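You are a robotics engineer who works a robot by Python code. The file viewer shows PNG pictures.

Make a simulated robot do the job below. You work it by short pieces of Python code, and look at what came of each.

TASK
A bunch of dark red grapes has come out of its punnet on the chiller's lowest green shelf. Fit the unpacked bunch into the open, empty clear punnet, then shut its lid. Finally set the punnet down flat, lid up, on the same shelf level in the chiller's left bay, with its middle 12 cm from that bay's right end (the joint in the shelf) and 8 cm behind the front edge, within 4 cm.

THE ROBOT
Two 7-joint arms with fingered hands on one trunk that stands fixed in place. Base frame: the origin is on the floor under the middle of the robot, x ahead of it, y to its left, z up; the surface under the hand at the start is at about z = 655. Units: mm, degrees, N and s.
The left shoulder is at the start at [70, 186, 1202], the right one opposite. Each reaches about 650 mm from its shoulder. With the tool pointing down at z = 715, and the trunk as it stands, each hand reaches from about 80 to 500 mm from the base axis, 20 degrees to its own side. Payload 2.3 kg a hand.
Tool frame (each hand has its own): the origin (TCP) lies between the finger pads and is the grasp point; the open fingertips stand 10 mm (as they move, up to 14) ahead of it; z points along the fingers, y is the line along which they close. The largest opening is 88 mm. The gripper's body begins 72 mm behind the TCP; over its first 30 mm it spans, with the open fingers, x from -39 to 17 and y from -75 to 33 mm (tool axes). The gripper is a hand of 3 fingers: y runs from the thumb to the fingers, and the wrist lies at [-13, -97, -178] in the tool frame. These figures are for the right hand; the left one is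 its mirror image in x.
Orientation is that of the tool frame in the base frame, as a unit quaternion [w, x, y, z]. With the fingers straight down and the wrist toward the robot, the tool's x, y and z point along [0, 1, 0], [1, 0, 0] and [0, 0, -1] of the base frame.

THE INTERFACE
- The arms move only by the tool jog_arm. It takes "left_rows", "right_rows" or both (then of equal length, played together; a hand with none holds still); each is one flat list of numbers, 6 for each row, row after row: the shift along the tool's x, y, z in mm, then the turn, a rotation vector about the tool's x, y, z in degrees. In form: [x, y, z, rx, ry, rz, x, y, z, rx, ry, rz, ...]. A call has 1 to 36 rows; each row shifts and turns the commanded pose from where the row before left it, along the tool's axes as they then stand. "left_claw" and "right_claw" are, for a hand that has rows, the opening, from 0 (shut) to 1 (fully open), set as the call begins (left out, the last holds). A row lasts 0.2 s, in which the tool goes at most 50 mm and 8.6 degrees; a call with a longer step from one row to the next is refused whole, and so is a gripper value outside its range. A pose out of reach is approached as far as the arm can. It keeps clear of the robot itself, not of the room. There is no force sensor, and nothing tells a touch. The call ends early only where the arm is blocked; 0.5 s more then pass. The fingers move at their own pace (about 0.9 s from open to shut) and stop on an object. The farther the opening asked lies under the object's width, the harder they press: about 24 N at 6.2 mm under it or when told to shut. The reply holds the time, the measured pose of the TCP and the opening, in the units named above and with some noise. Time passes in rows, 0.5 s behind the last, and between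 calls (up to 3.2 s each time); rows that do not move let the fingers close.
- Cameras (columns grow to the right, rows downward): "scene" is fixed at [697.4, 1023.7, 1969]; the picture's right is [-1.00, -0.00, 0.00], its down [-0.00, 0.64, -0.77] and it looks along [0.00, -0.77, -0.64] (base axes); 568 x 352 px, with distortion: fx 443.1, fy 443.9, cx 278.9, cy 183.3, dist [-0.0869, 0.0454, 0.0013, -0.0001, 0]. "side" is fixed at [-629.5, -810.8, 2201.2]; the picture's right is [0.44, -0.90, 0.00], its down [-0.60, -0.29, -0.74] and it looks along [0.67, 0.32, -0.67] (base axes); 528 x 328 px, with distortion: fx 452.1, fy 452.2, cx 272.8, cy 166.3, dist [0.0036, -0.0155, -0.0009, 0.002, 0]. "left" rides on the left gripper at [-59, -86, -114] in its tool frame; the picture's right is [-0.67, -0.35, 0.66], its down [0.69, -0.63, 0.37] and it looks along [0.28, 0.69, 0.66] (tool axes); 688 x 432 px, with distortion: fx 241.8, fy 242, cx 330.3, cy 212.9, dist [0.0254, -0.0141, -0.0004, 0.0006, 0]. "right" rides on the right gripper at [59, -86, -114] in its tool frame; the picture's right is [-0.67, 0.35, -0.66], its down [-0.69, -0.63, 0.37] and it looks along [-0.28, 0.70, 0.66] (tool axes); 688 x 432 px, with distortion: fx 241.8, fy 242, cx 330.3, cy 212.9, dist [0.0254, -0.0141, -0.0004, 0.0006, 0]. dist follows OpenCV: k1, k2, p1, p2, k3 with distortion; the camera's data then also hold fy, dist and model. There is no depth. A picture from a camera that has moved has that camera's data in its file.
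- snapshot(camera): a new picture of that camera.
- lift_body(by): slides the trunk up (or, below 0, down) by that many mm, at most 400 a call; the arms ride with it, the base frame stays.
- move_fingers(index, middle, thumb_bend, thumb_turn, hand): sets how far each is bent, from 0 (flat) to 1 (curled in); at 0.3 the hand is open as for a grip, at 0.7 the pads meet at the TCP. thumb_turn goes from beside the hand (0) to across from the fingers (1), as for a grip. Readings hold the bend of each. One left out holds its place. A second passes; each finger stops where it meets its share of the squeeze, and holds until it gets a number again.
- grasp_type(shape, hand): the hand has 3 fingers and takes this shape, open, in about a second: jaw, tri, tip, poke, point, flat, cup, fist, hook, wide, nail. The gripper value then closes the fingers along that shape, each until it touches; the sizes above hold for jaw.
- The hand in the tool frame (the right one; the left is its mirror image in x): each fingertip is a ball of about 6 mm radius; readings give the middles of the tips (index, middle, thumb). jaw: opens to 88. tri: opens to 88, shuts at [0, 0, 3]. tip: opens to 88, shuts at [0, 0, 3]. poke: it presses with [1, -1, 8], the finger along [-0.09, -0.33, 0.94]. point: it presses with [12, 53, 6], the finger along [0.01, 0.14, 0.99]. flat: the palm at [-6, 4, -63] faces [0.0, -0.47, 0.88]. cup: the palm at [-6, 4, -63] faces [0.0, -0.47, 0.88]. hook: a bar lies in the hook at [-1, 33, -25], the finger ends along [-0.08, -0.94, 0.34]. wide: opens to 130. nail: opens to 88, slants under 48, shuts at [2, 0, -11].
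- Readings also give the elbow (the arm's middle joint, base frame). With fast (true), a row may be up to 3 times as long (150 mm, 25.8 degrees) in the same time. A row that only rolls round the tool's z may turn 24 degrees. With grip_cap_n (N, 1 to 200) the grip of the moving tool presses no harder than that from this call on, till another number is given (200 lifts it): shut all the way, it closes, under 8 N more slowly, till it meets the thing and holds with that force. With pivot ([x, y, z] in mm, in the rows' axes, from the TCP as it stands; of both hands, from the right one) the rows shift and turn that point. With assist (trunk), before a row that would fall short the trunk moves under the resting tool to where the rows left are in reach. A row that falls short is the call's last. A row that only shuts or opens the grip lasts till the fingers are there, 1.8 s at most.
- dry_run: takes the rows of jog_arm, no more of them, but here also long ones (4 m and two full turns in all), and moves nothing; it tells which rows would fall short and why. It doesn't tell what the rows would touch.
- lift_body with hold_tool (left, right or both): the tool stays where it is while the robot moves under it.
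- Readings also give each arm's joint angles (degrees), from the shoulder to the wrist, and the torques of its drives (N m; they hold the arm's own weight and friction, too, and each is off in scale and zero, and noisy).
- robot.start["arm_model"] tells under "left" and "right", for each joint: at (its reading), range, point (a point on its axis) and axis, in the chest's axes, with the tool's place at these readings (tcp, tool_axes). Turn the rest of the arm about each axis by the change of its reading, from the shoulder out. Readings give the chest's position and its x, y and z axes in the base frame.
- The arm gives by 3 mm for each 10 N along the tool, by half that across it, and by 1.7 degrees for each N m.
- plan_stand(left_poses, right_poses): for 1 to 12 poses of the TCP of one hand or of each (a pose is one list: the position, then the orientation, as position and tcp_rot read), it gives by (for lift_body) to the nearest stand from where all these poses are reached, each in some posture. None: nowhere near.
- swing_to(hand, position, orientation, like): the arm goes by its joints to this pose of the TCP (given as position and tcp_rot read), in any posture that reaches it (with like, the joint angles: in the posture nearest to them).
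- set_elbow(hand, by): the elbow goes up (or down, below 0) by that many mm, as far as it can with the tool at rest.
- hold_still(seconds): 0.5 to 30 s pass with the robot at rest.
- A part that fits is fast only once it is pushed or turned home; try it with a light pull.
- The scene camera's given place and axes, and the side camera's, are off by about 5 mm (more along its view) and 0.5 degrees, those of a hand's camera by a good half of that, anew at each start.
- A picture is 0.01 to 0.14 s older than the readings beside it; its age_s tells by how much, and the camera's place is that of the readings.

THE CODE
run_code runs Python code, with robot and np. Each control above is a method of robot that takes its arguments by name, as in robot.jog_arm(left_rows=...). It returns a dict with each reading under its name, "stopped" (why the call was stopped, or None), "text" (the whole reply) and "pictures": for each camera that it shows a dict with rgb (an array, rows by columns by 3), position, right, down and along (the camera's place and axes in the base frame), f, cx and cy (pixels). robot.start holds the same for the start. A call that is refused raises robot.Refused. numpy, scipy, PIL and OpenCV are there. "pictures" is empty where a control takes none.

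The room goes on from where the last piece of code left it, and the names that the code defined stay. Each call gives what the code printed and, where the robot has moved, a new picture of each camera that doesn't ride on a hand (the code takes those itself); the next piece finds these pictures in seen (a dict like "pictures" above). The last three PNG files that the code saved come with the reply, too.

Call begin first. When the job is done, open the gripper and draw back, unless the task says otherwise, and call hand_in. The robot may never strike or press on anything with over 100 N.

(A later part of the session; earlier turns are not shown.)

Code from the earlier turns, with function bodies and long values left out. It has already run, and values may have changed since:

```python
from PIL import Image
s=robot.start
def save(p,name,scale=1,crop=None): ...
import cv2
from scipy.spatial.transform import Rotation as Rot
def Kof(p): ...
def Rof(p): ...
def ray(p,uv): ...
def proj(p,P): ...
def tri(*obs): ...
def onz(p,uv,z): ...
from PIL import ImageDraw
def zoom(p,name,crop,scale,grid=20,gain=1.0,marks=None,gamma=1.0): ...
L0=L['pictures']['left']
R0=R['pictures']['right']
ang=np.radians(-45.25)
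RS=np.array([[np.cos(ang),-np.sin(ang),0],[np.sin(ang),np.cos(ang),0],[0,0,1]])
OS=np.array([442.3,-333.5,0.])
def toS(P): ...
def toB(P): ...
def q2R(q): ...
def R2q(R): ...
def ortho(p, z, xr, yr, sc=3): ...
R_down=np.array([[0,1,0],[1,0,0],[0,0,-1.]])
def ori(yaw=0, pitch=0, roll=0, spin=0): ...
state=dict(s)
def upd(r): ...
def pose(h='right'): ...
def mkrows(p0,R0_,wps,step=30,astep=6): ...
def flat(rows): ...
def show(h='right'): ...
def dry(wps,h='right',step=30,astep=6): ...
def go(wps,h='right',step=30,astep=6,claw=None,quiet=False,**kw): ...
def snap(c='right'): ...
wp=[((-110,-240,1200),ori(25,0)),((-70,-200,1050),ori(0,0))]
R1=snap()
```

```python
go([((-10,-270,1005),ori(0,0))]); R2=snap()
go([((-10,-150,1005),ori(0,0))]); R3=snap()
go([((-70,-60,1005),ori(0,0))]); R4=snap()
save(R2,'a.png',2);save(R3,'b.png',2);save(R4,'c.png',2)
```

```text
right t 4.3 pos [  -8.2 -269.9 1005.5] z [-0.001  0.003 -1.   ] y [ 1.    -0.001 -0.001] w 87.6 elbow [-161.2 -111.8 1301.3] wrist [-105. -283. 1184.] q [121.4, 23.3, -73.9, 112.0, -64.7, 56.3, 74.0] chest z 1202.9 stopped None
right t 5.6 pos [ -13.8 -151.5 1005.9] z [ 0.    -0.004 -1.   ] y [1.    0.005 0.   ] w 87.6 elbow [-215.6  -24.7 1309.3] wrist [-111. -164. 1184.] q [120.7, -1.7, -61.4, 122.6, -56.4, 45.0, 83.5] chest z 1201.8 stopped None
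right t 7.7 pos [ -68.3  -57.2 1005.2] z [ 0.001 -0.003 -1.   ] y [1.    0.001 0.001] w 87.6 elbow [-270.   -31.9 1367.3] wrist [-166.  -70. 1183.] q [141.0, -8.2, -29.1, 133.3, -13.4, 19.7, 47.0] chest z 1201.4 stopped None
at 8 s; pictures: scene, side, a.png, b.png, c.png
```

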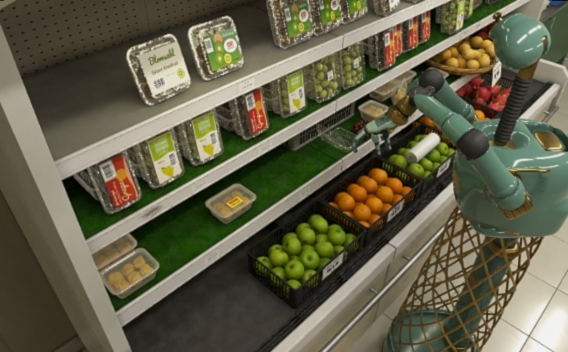

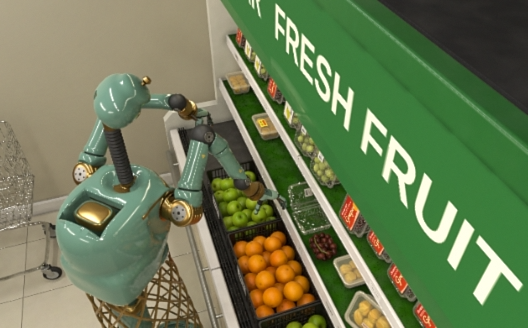

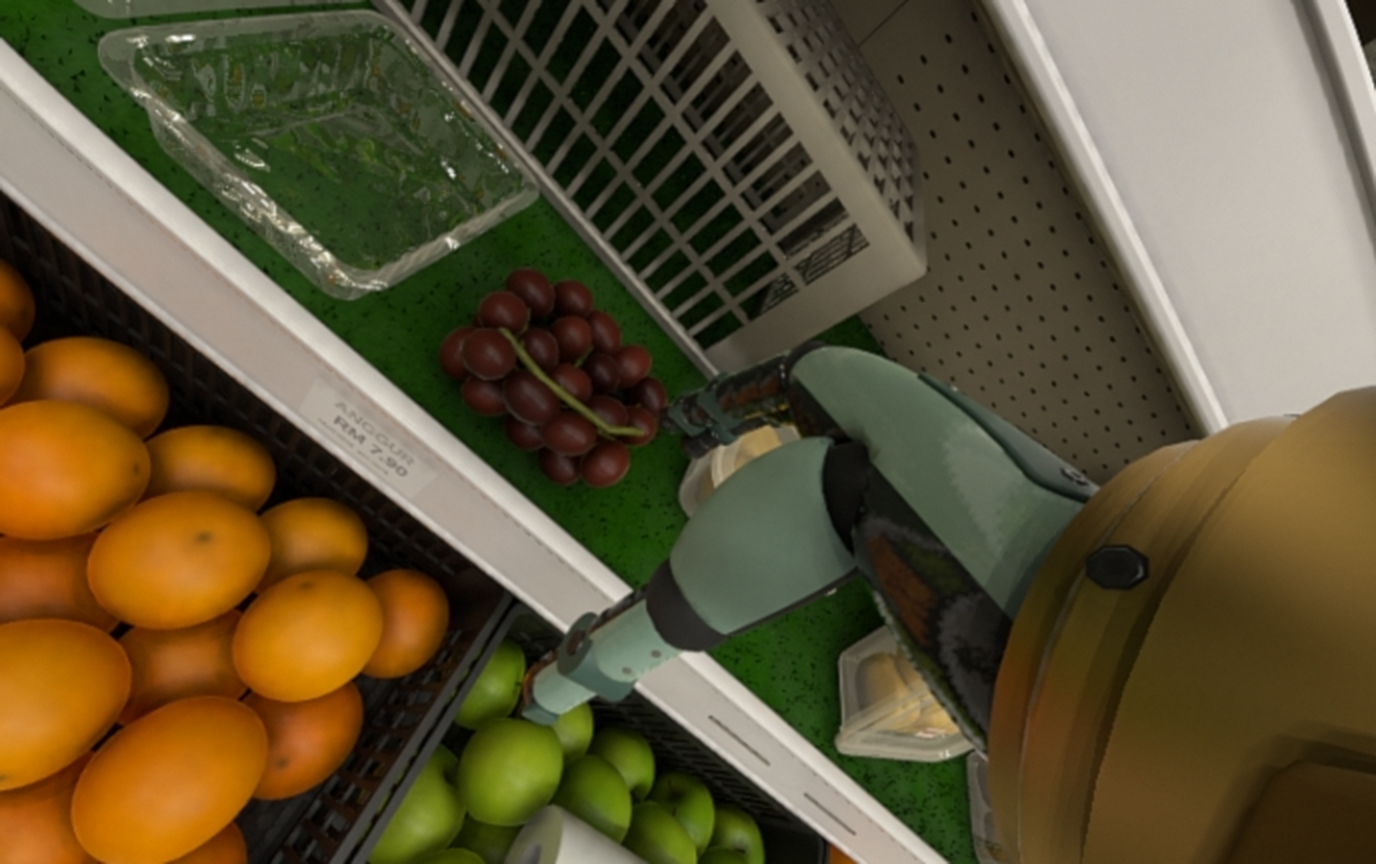

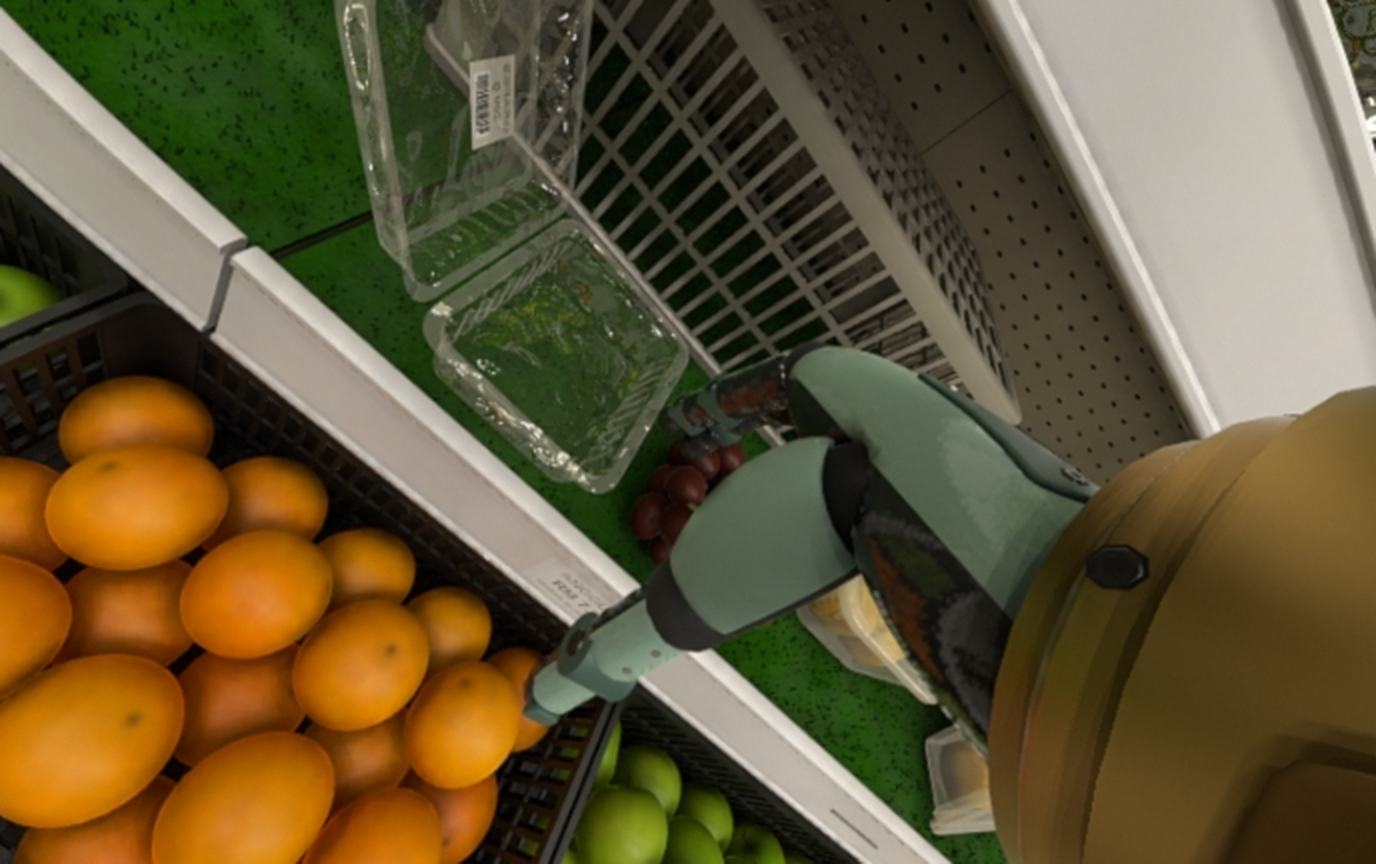

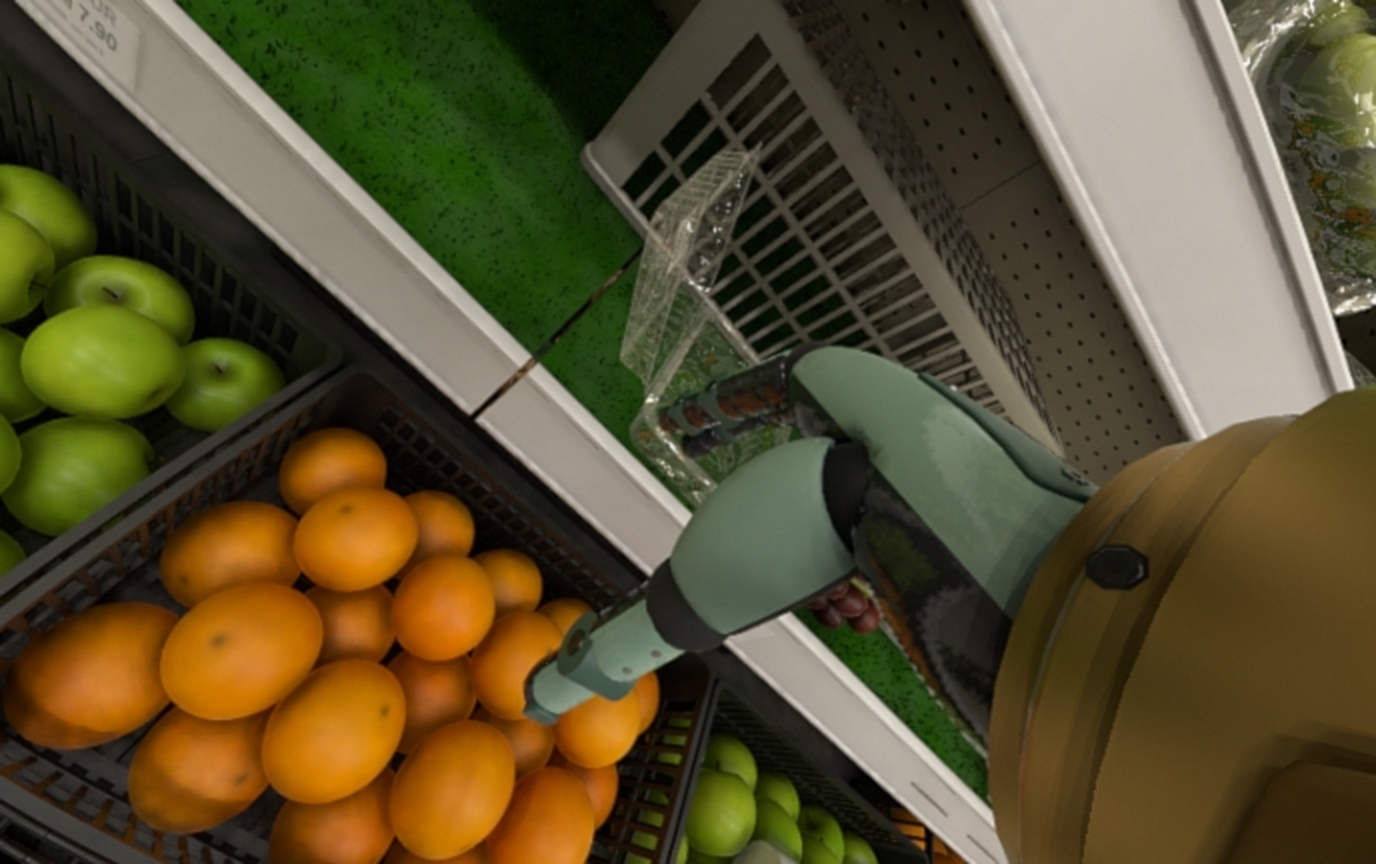

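```python
zoom(R2,'a.png',(205,120,350,255),8,grid=10,gamma=.6)
zoom(R1,'b.png',(235,125,345,230),10,grid=10,gamma=.6)
zoom(R0,'c.png',(255,225,320,295),14,grid=10,gamma=.6)
```

```text
at 8 s; pictures: a.png, b.png, c.png
```

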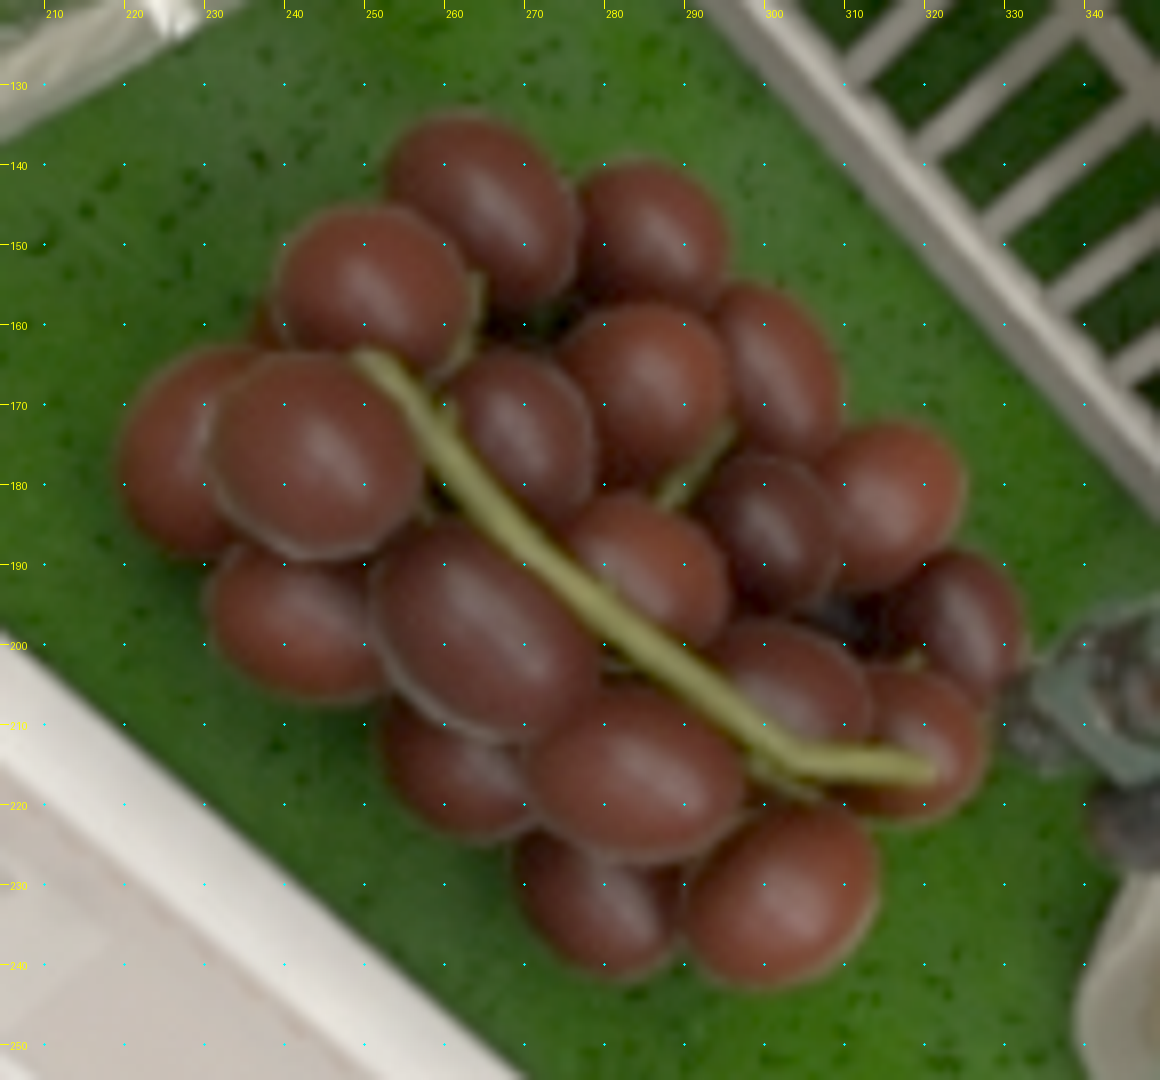

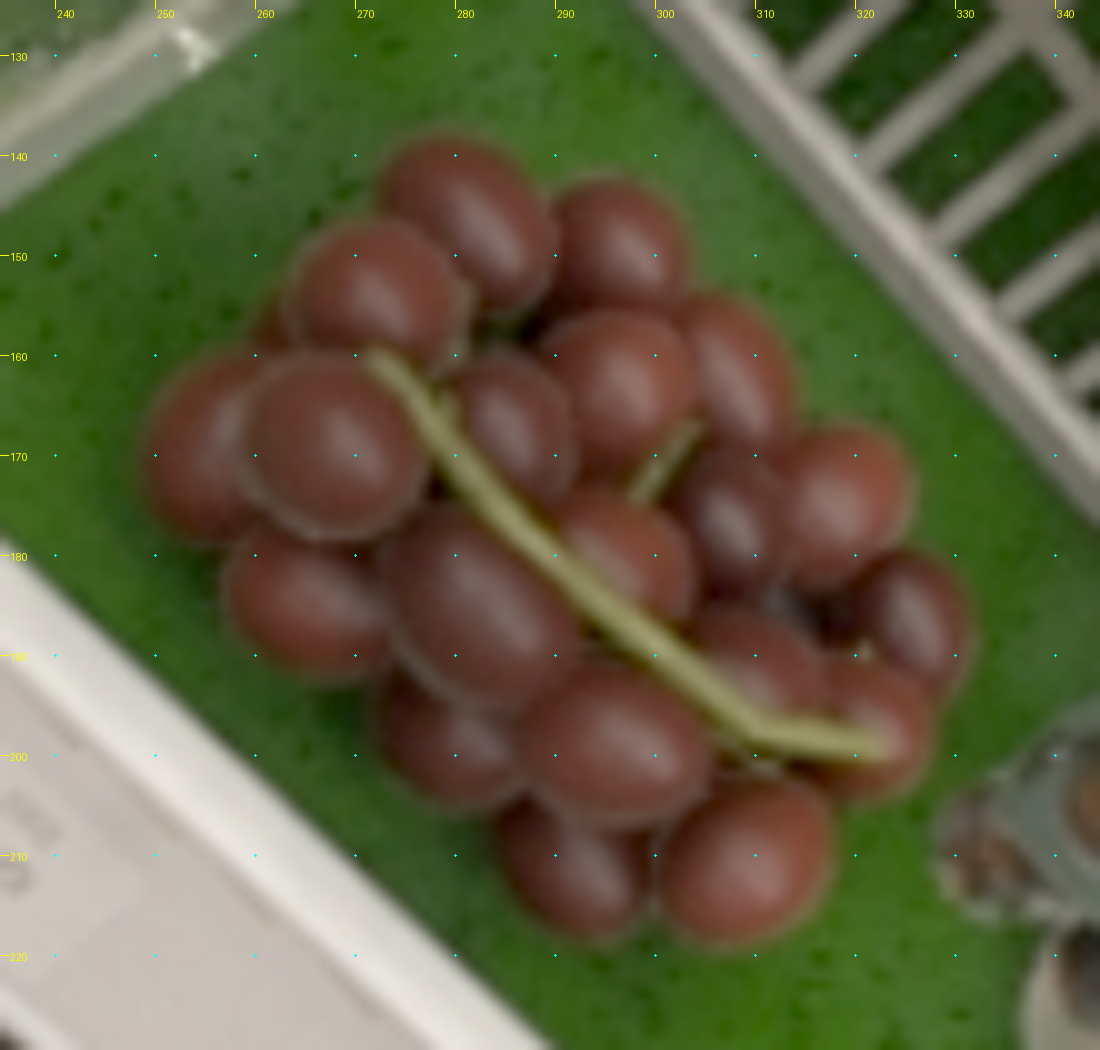

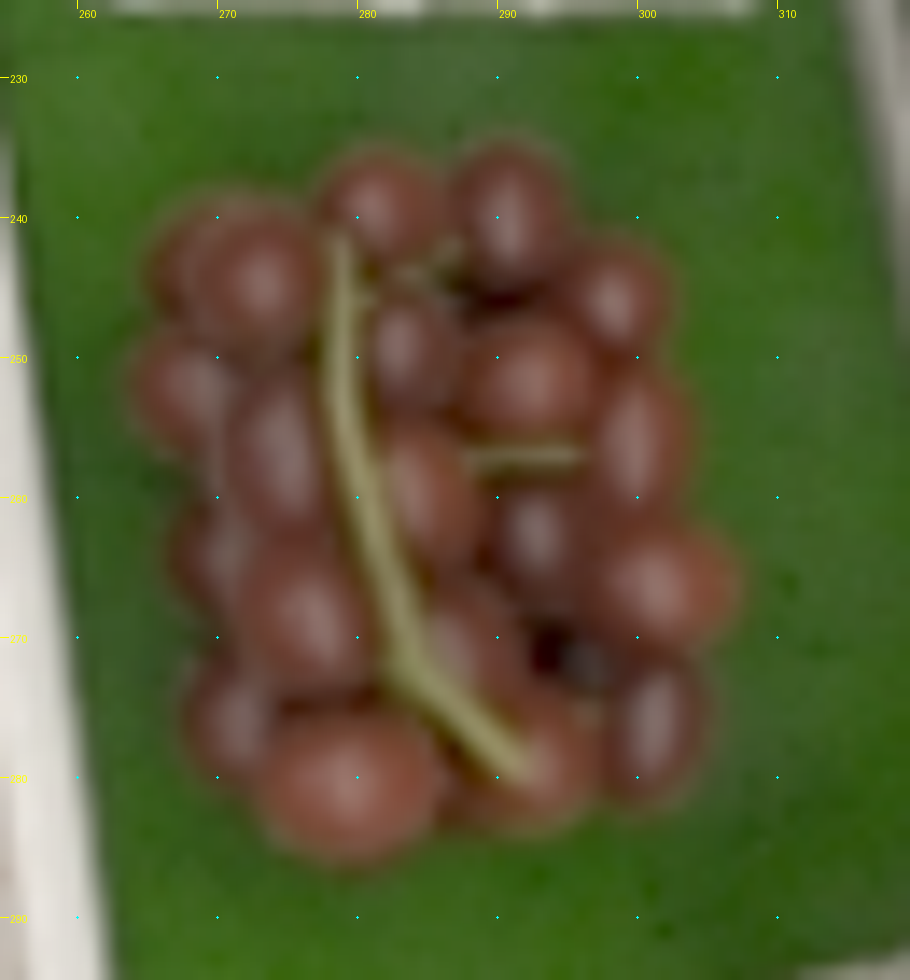

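```python
B_={'A':((244,176.5),(268,169),(273,245)),'B':((251,156),(272,154.5),(281.5,239.5)),'C':((265,146),(281,147),(291,240)),'D':((285.5,149.5),(296,149.5),(298,246)),
'E':((285,168),(296,163),(292.5,252)),'F':((300.5,166),(307,162.5),(300,256.5)),'G':((314.5,182.5),(318,175),(302,266.5)),'H':((323.5,199),(325,187),(301,276.5)),
'I':((317,212.5),(320,197.5),(291.5,279)),'J':((302,231.5),(308.5,210.5),(279.5,280.5)),'K':((279.5,231),(292,211),(272,276)),'L':((284,216.5),(296,199),(276.5,268.5)),
'M':((265,198),(283,185),(275,257)),'N':((263,214),(280,197.5),(271,264)),'O':((243,196.5),(266,184.5),(269,252.5)),'P':((231.5,176),(258,169),(270,244)),
's0':((250,164),(272,160),(279,242)),'s1':((303,214),(310,197.5),(283.5,272)),'s2':((321,216),(323,199),(291.5,279.5))}
for k,(a,b,c) in B_.items():
    X,e=tri((R2,a),(R1,b),(R0,c)); print(k,toS(X),e, 'dist',np.linalg.norm(X-R2['position']).round())
zoom(R2,'a.png',(30,0,290,165),5,grid=10,gamma=.7)
zoom(R3,'b.png',(150,0,360,260),5,grid=10,gamma=.7)
zoom(R4,'c.png',(280,55,420,265),6,grid=10,gamma=.7)
```

```text
A [  34.8 -199.5  956.7] [1.2, 1.2, 2.3] dist 208.0
B [  52.2 -191.1  961.1] [0.9, 0.7, 1.4] dist 216.0
C [  77.7 -191.5  956.3] [0.8, 0.8, 1.4] dist 237.0
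D [  88.5 -206.2  961.8] [0.9, 1.0, 1.8] dist 241.0
E [  74.7 -217.4  958.2] [0.5, 0.9, 1.3] dist 233.0
F [  92.1 -227.4  957.6] [1.4, 0.8, 2.1] dist 247.0
G [  92.5 -248.7  956.4] [0.7, 0.4, 1.1] dist 251.0
H [  88.3 -267.3  953.5] [0.5, 1.3, 1.8] dist 253.0
I [  64.9 -268.8  955.2] [1.6, 1.1, 2.7] dist 236.0
J [  41.5 -267.9  948. ] [0.8, 0.9, 1.5] dist 226.0
K [  38.4 -255.3  929.1] [0.9, 0.7, 1.6] dist 236.0
L [  36.5 -245.4  952.5] [0.9, 0.7, 1.5] dist 215.0
M [  36.6 -223.1  953.5] [0.9, 0.9, 1.7] dist 212.0
N [  37.6 -232.5  933. ] [0.7, 0.7, 1.4] dist 229.0
O [  35.8 -209.7  934.6] [0.8, 0.4, 1.3] dist 226.0
P [  40.1 -191.8  938.6] [1.6, 1.6, 3.2] dist 226.0
s0 [  46.5 -195.5  960. ] [0.8, 0.9, 1.7] dist 213.0
s1 [  42.9 -255.2  964.6] [1.2, 0.6, 1.8] dist 211.0
s2 [  58.6 -270.9  963. ] [0.8, 1.1, 1.9] dist 227.0
at 8 s; pictures: a.png, b.png, c.png
```

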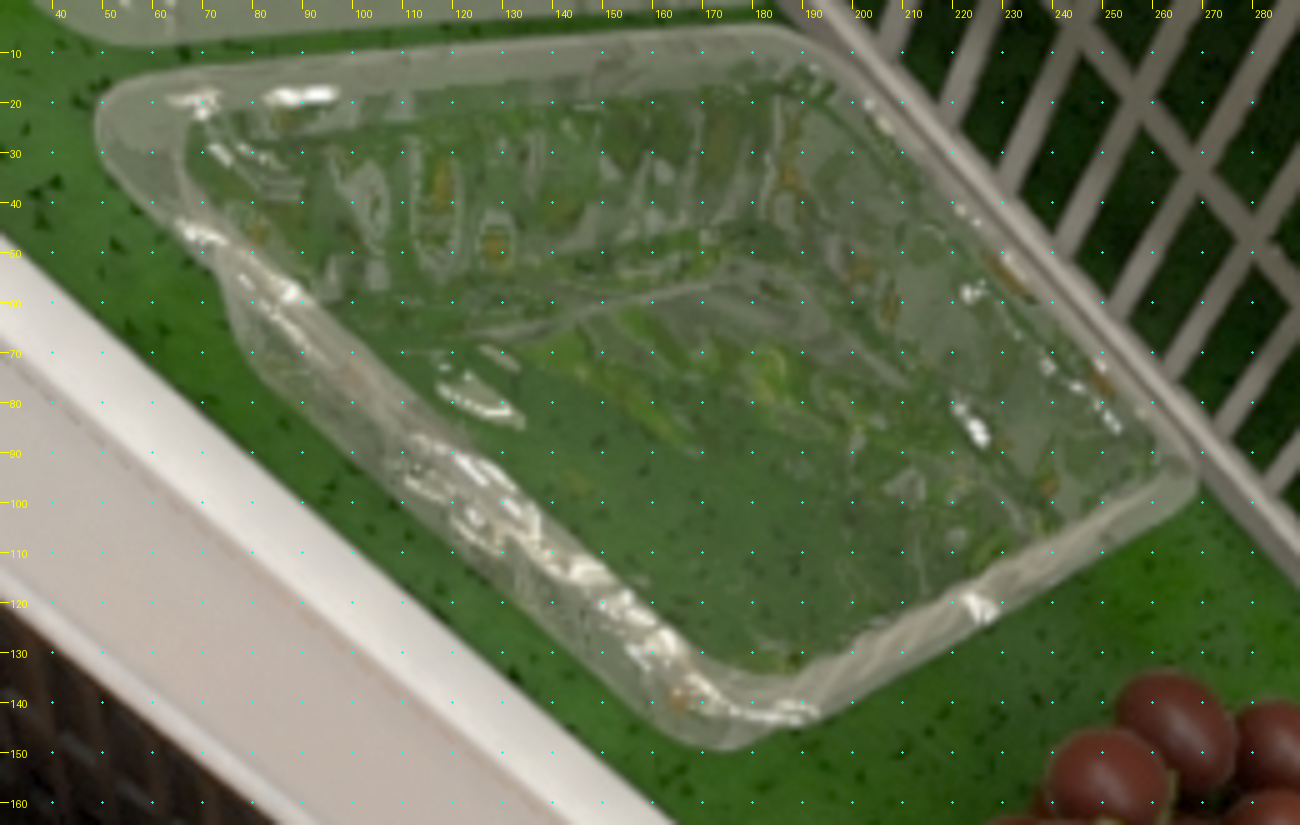

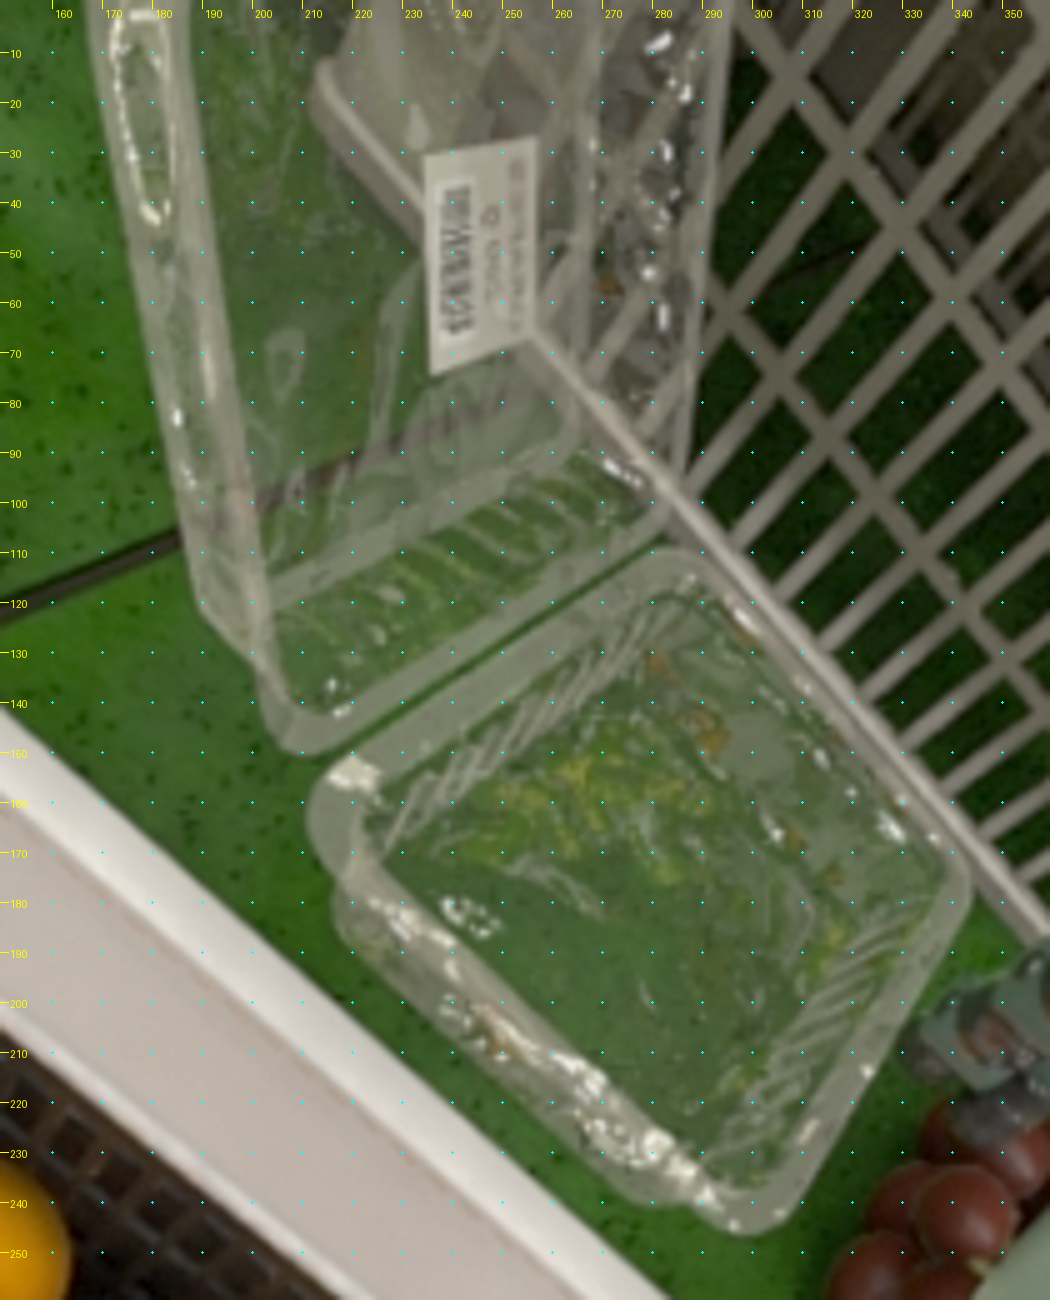

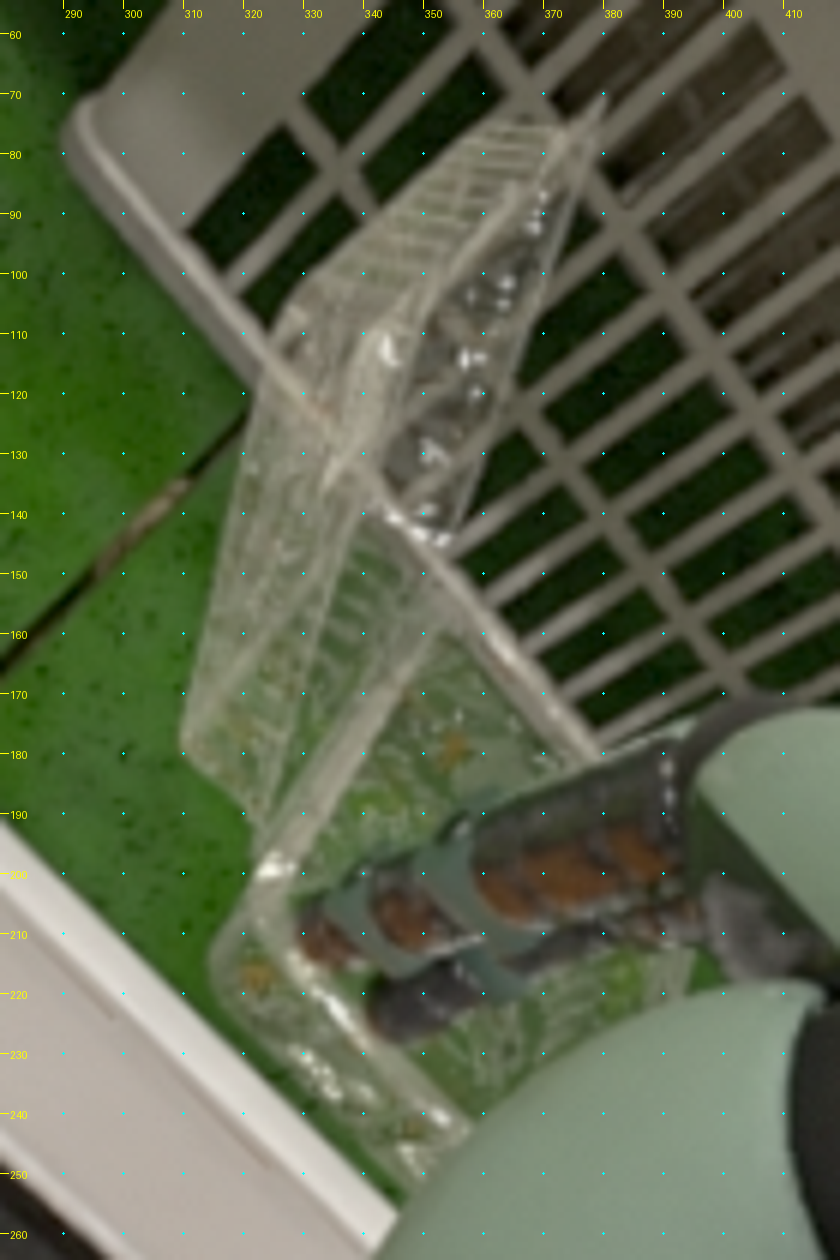

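```python
def orthoraw(p,z,xr,yr,sc=2):
    xs=np.arange(xr[1],xr[0],-1/sc); ys=np.arange(yr[1],yr[0],-1/sc)
    X,Y=np.meshgrid(xs,ys,indexing='ij'); P=toB(np.stack([X,Y,np.full_like(X,z)],-1).reshape(-1,3))
    Q=(P-p['position'])@Rof(p).T; x=Q[:,0]/Q[:,2];y=Q[:,1]/Q[:,2];r2=x*x+y*y;k1,k2,p1,p2,k3=p['dist']
    f=1+k1*r2+k2*r2*r2; u=(x*f+2*p1*x*y+p2*(r2+2*x*x))*p['f']+p['cx']; v=(y*f+p1*(r2+2*y*y)+2*p2*x*y)*p['fy']+p['cy']
    return cv2.remap(p['rgb'],u.reshape(X.shape).astype('f4'),v.reshape(X.shape).astype('f4'),cv2.INTER_CUBIC)
def hp(a):
    a=a[...,1].astype('f4'); return cv2.GaussianBlur(a,(0,0),1.2)-cv2.GaussianBlur(a,(0,0),6)
for z in (910,914,918,922,926):
    a=hp(orthoraw(R3,z,(30,110),(10,90)));b=hp(orthoraw(R4,z,(30,110),(10,90)))
    print(z,cv2.phaseCorrelate(a,b),np.corrcoef(a.ravel(),b.ravel())[0,1])
ims=[ortho(p,955,(0,170),(-180,-20),3) for p in (R0,R1,R2,R3)]
W,H=ims[0].size; o=Image.new('RGB',(2*W,2*H))
for i,im in enumerate(ims): o.paste(im,((i%2)*W,(i//2)*H))
o.save('a.png')
```

```text
910 ((0.9647750358819849, 2.560523830593027), 0.024293300062417984) -0.01996246291317506
914 ((-1.48255052386709, -1.2544015523732668), 0.0381305818259716) -0.018120015152929887
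918 ((2.699204521482912, 3.8802593164448496), 0.028734569922089576) 0.08585517639817133
922 ((1.5938280505619105, 3.671966138013161), 0.07746853649616242) 0.22566890852950078
926 ((-1.333552612516641, 0.3868167320093363), -0.026362088024616242) -0.021059575815014456
at 8 s; pictures: a.png
```

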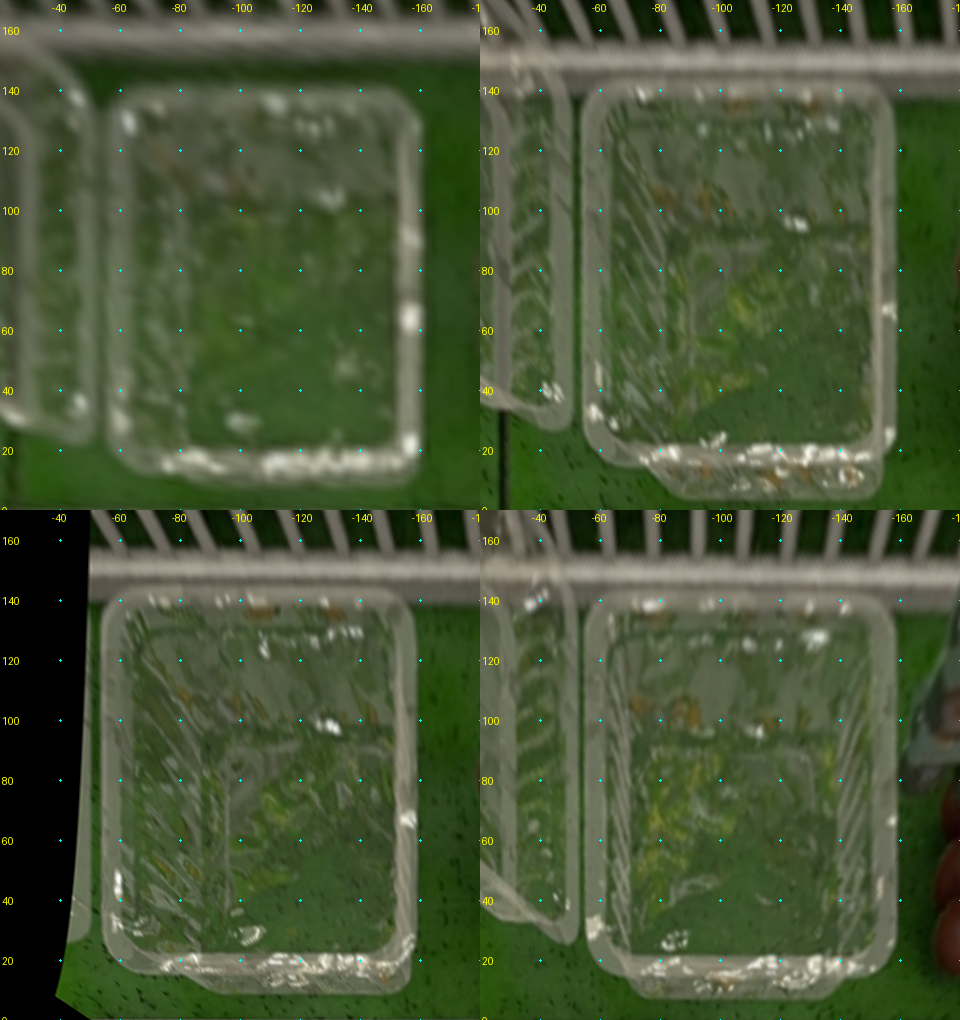

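```python
def camat(h,p,Rm):
    sg=1 if h=='right' else -1
    c=dict(R1 if h=='right' else L0); Rb=RS@Rm
    ref=R0 if h=='right' else L0; Rr=q2R(s[h+'_tcp_rot']); 
    c['position']=toB(p)+Rb@np.array([59*sg,-86,-114.])
    for k in('right','down','along'): c[k]=Rb@Rr.T@ref[k]
    return c
pts=toB([[78,-107,950],[64,-230,950],[60,-107,1131],[80,120,940],[24,0,1040]])
for p,Rm in [((-130,100,1000),ori(-10,20)),((-130,100,1000),ori(-25,20)),((-110,90,1000),ori(-25,30)),((-130,120,1000),ori(-30,10,-20))]:
    c=camat('left',p,Rm); print(toS(c['position']),proj(c,pts).round(0).tolist())
    print(robot.plan_stand(left_poses=[list(toB(p))+R2q(RS@Rm)])['text'])
# upper shelf edges
def lineXZ(obs):
    A=[];b=[]
    for p,uv in obs:
        o,d=ray(p,uv);o=toS(o);d=d@RS; n=np.array([d[2],-d[0]]);n/=np.linalg.norm(n);A.append(n);b.append(n@o[[0,2]])
    x=np.linalg.lstsq(np.array(A),np.array(b),rcond=None)[0]; return x.round(1),(np.array(A)@x-b).round(1)
print('upper lower edge',lineXZ([(R0,(314,107)),(R0,(350,230)),(R1,(380,0)),(R1,(520,219)),(R2,(488,0)),(R2,(598,218)),(R3,(485,0)),(R4,(482,0))]))
print('lip top inner',lineXZ([(R0,(244.5,160)),(R0,(265,318)),(R1,(260,203)),(R2,(204.5,198.5)),(R2,(30,46)),(R3,(150,142)),(R4,(280,191))]))
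```

```text
[-258.2   62.7 1077.7] [[425.0, 88.0], [500.0, 5.0], [332.0, -50.0], [325.0, 216.0], [337.0, 100.0]]
by: -100.0
[-263.5   97.2 1077.7] [[381.0, 123.0], [429.0, 60.0], [293.0, 16.0], [303.0, 246.0], [309.0, 131.0]]
by: -100.0
[-254.1   92.1 1055.7] [[406.0, 147.0], [458.0, 85.0], [320.0, 46.0], [318.0, 270.0], [328.0, 151.0]]
by: -100.0
[-231.6  153.1 1111.6] [[355.0, 125.0], [402.0, 85.0], [308.0, -13.0], [258.0, 225.0], [302.0, 109.0]]
by: None
upper lower edge (array([  59.1, 1127.7]), array([-3.3,  3.7,  0.8, -1.6,  0.5, -1.1,  0.5,  0.5]))
lip top inner (array([  8.4, 938. ]), array([-0. , -2. , -0.2,  0.8,  1.3,  0.3, -0.3]))
at 8 s; pictures: scene, side
```

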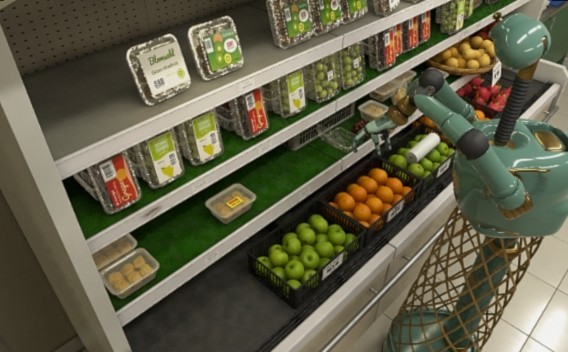

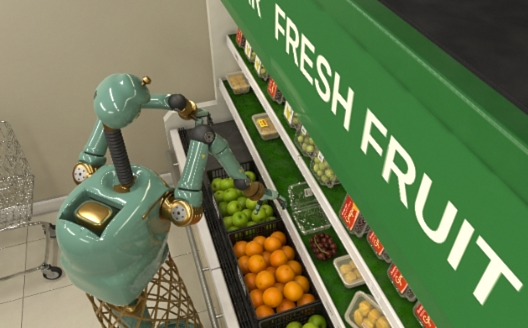

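```python
go([((-50,-230,1030),ori(0,0))])
for p,Rm in [((-170,60,1040),ori(-25,30)),((-160,40,1050),ori(-25,35)),((-190,40,1020),ori(-25,25))]:
    c=camat('left',p,Rm); print(toS(c['position']),proj(c,pts).round(0).tolist())
    dry([((-200,120,1150),ori(10,15)),(p,Rm)],'left')
```

```text
right t 9.6 pos [ -48.  -230.8 1029.7] z [-0.003  0.003 -1.   ] y [ 1.    -0.001 -0.003] w 87.6 elbow [-245.9 -194.  1391.8] wrist [-144. -244. 1208.] q [165.0, 24.0, -64.3, 128.6, -53.6, 19.9, 37.0] chest z 1202.0 stopped None
[-314.1   62.1 1095.7] [[393.0, 182.0], [437.0, 130.0], [319.0, 104.0], [317.0, 289.0], [325.0, 194.0]]
every row is in reach
left fingertips at the last pose, as now bent (base frame): [[373.0, -213.0, 1063.0], [387.0, -209.0, 1063.0], [349.0, -130.0, 1014.0]]
[-308.    43.9 1094.1] [[403.0, 205.0], [450.0, 152.0], [328.0, 127.0], [322.0, 314.0], [332.0, 218.0]]
every row is in reach
left fingertips at the last pose, as now bent (base frame): [[366.0, -232.0, 1077.0], [379.0, -228.0, 1077.0], [343.0, -153.0, 1021.0]]
[-329.2   39.8 1087. ] [[363.0, 174.0], [405.0, 121.0], [285.0, 97.0], [291.0, 279.0], [294.0, 189.0]]
every row is in reach
left fingertips at the last pose, as now bent (base frame): [[346.0, -214.0, 1039.0], [359.0, -211.0, 1039.0], [320.0, -128.0, 998.0]]
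at 10 s; pictures: scene, side
```

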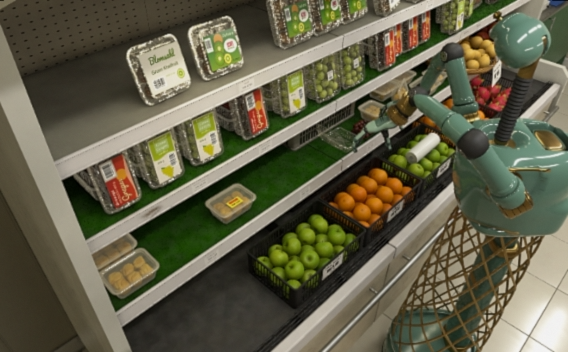

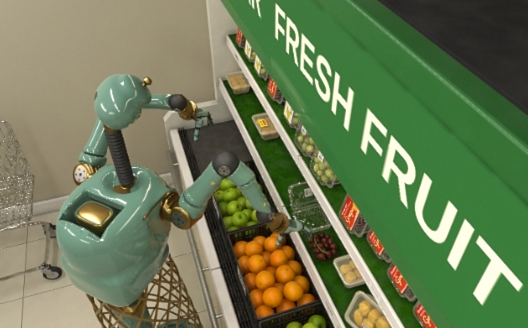

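```python
go([((-200,120,1150),ori(10,15)),((-160,60,1030),ori(-22,33))],'left')
L1=snap('left'); save(L1,'a.png',2)
```

```text
left t 13.5 pos [-160.6   58.3 1031.3] z [ 0.508 -0.2   -0.838] y [ 0.78  -0.305  0.546] w 87.8 elbow [-476.2  270.3 1198.2] wrist [-322.  136. 1127.] q [91.4, 7.3, 70.2, 101.5, 2.4, 25.9, -85.7] chest z 1202.0 stopped None
at 14 s; pictures: scene, side, a.png
```

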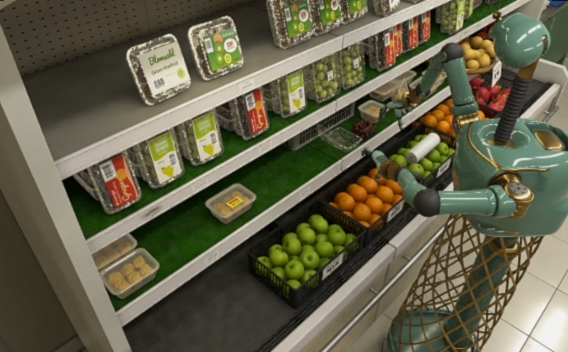

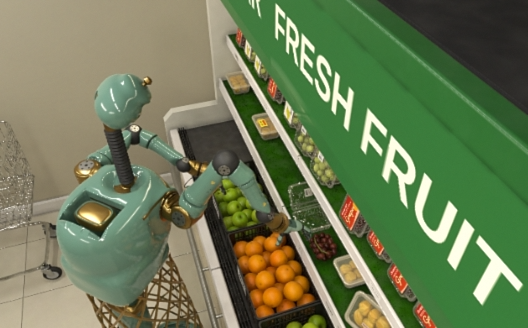

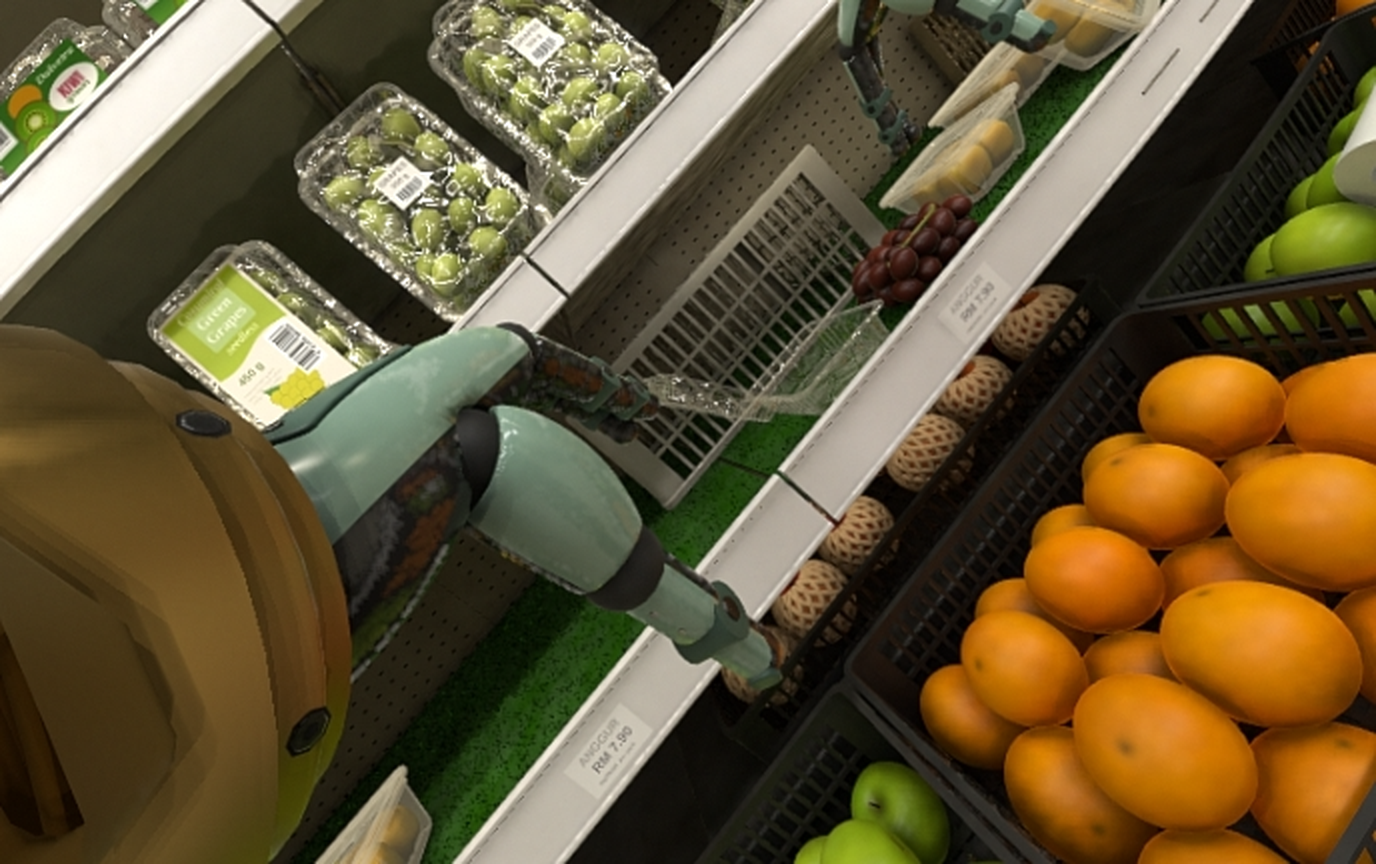

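```python
def view(p,target,f=900,size=(1000,800),gamma=.75,marks=None,lines=None):
    # upright virtual view centred on shelf-frame target
    a=toB(target)-p['position'];a/=np.linalg.norm(a); r=np.cross(a,[0,0,1.]);r/=np.linalg.norm(r);d=np.cross(a,r)
    U,V=np.meshgrid(np.arange(size[0])-size[0]/2,np.arange(size[1])-size[1]/2)
    D=(U[...,None]*r+V[...,None]*d)/f+a; Q=D@Rof(p).T
    x=Q[...,0]/Q[...,2];y=Q[...,1]/Q[...,2];r2=x*x+y*y;k1,k2,p1,p2,k3=p['dist']
    ff=1+k1*r2+k2*r2*r2; u=(x*ff+2*p1*x*y+p2*(r2+2*x*x))*p['f']+p['cx']; v=(y*ff+p1*(r2+2*y*y)+2*p2*x*y)*p['fy']+p['cy']
    u[(Q[...,2]<=0)|(r2>3.5)]=-10
    im=cv2.remap(p['rgb'],u.astype('f4'),v.astype('f4'),cv2.INTER_CUBIC)
    im=Image.fromarray((255*(im/255.)**gamma).astype('uint8')); dr=ImageDraw.Draw(im)
    def pr(P):
        w=toB(P)-p['position']; return (f*(w@r)/(w@a)+size[0]/2,f*(w@d)/(w@a)+size[1]/2,w@a)
    for m in (marks if marks is not None else []):
        X,Y,Z=pr(m[:3]); rad=f*m[3]/Z if len(m)>3 else 3
        dr.ellipse([X-rad,Y-rad,X+rad,Y+rad],outline='cyan')
    for l in (lines or []):
        dr.line([pr(q)[:2] for q in l],fill='yellow')
    im.cam=dict(position=p['position'],right=r,down=d,along=a,f=f,fy=f,cx=size[0]/2,cy=size[1]/2,dist=np.zeros(5))
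    return im
def tips(h='right'):
    p,Rm=pose(h); return np.array([p+Rm@np.array(t) for t in state[h+'_fingertips']])
def tipm(h='right'): return [list(t)+[6] for t in tips(h)]
go([((-30,-200,1005),ori(0,0,-40))])
L2=snap('left'); R5=snap()
p,Rm=pose(); view(L2,(-40,-160,1040),marks=tipm()+[list(p+Rm@[-13,-97,-178])+[30]]).save('a.png'); save(R5,'b.png',2)
dry([((64,-230,1000),None),((64,-230,950),None),((64,-230,1000),None),((78,-107,1000),ori(90,0,-40)),((78,-107,955),None)])
```

```text
right t 15.3 pos [ -30.3 -199.  1005.2] z [ 0.002 -0.643 -0.766] y [1.    0.002 0.001] w 87.6 elbow [-253.5   25.8 1275.6] wrist [-128.  -95. 1150.] q [112.6, -17.3, -52.8, 124.0, -13.5, 10.4, 38.6] chest z 1202.1 stopped None
every row is in reach
right fingertips at the last pose, as now bent (base frame): [[454.0, -428.0, 951.0], [463.0, -436.0, 959.0], [386.0, -500.0, 955.0]]
at 15 s; pictures: scene, side, a.png, b.png
```

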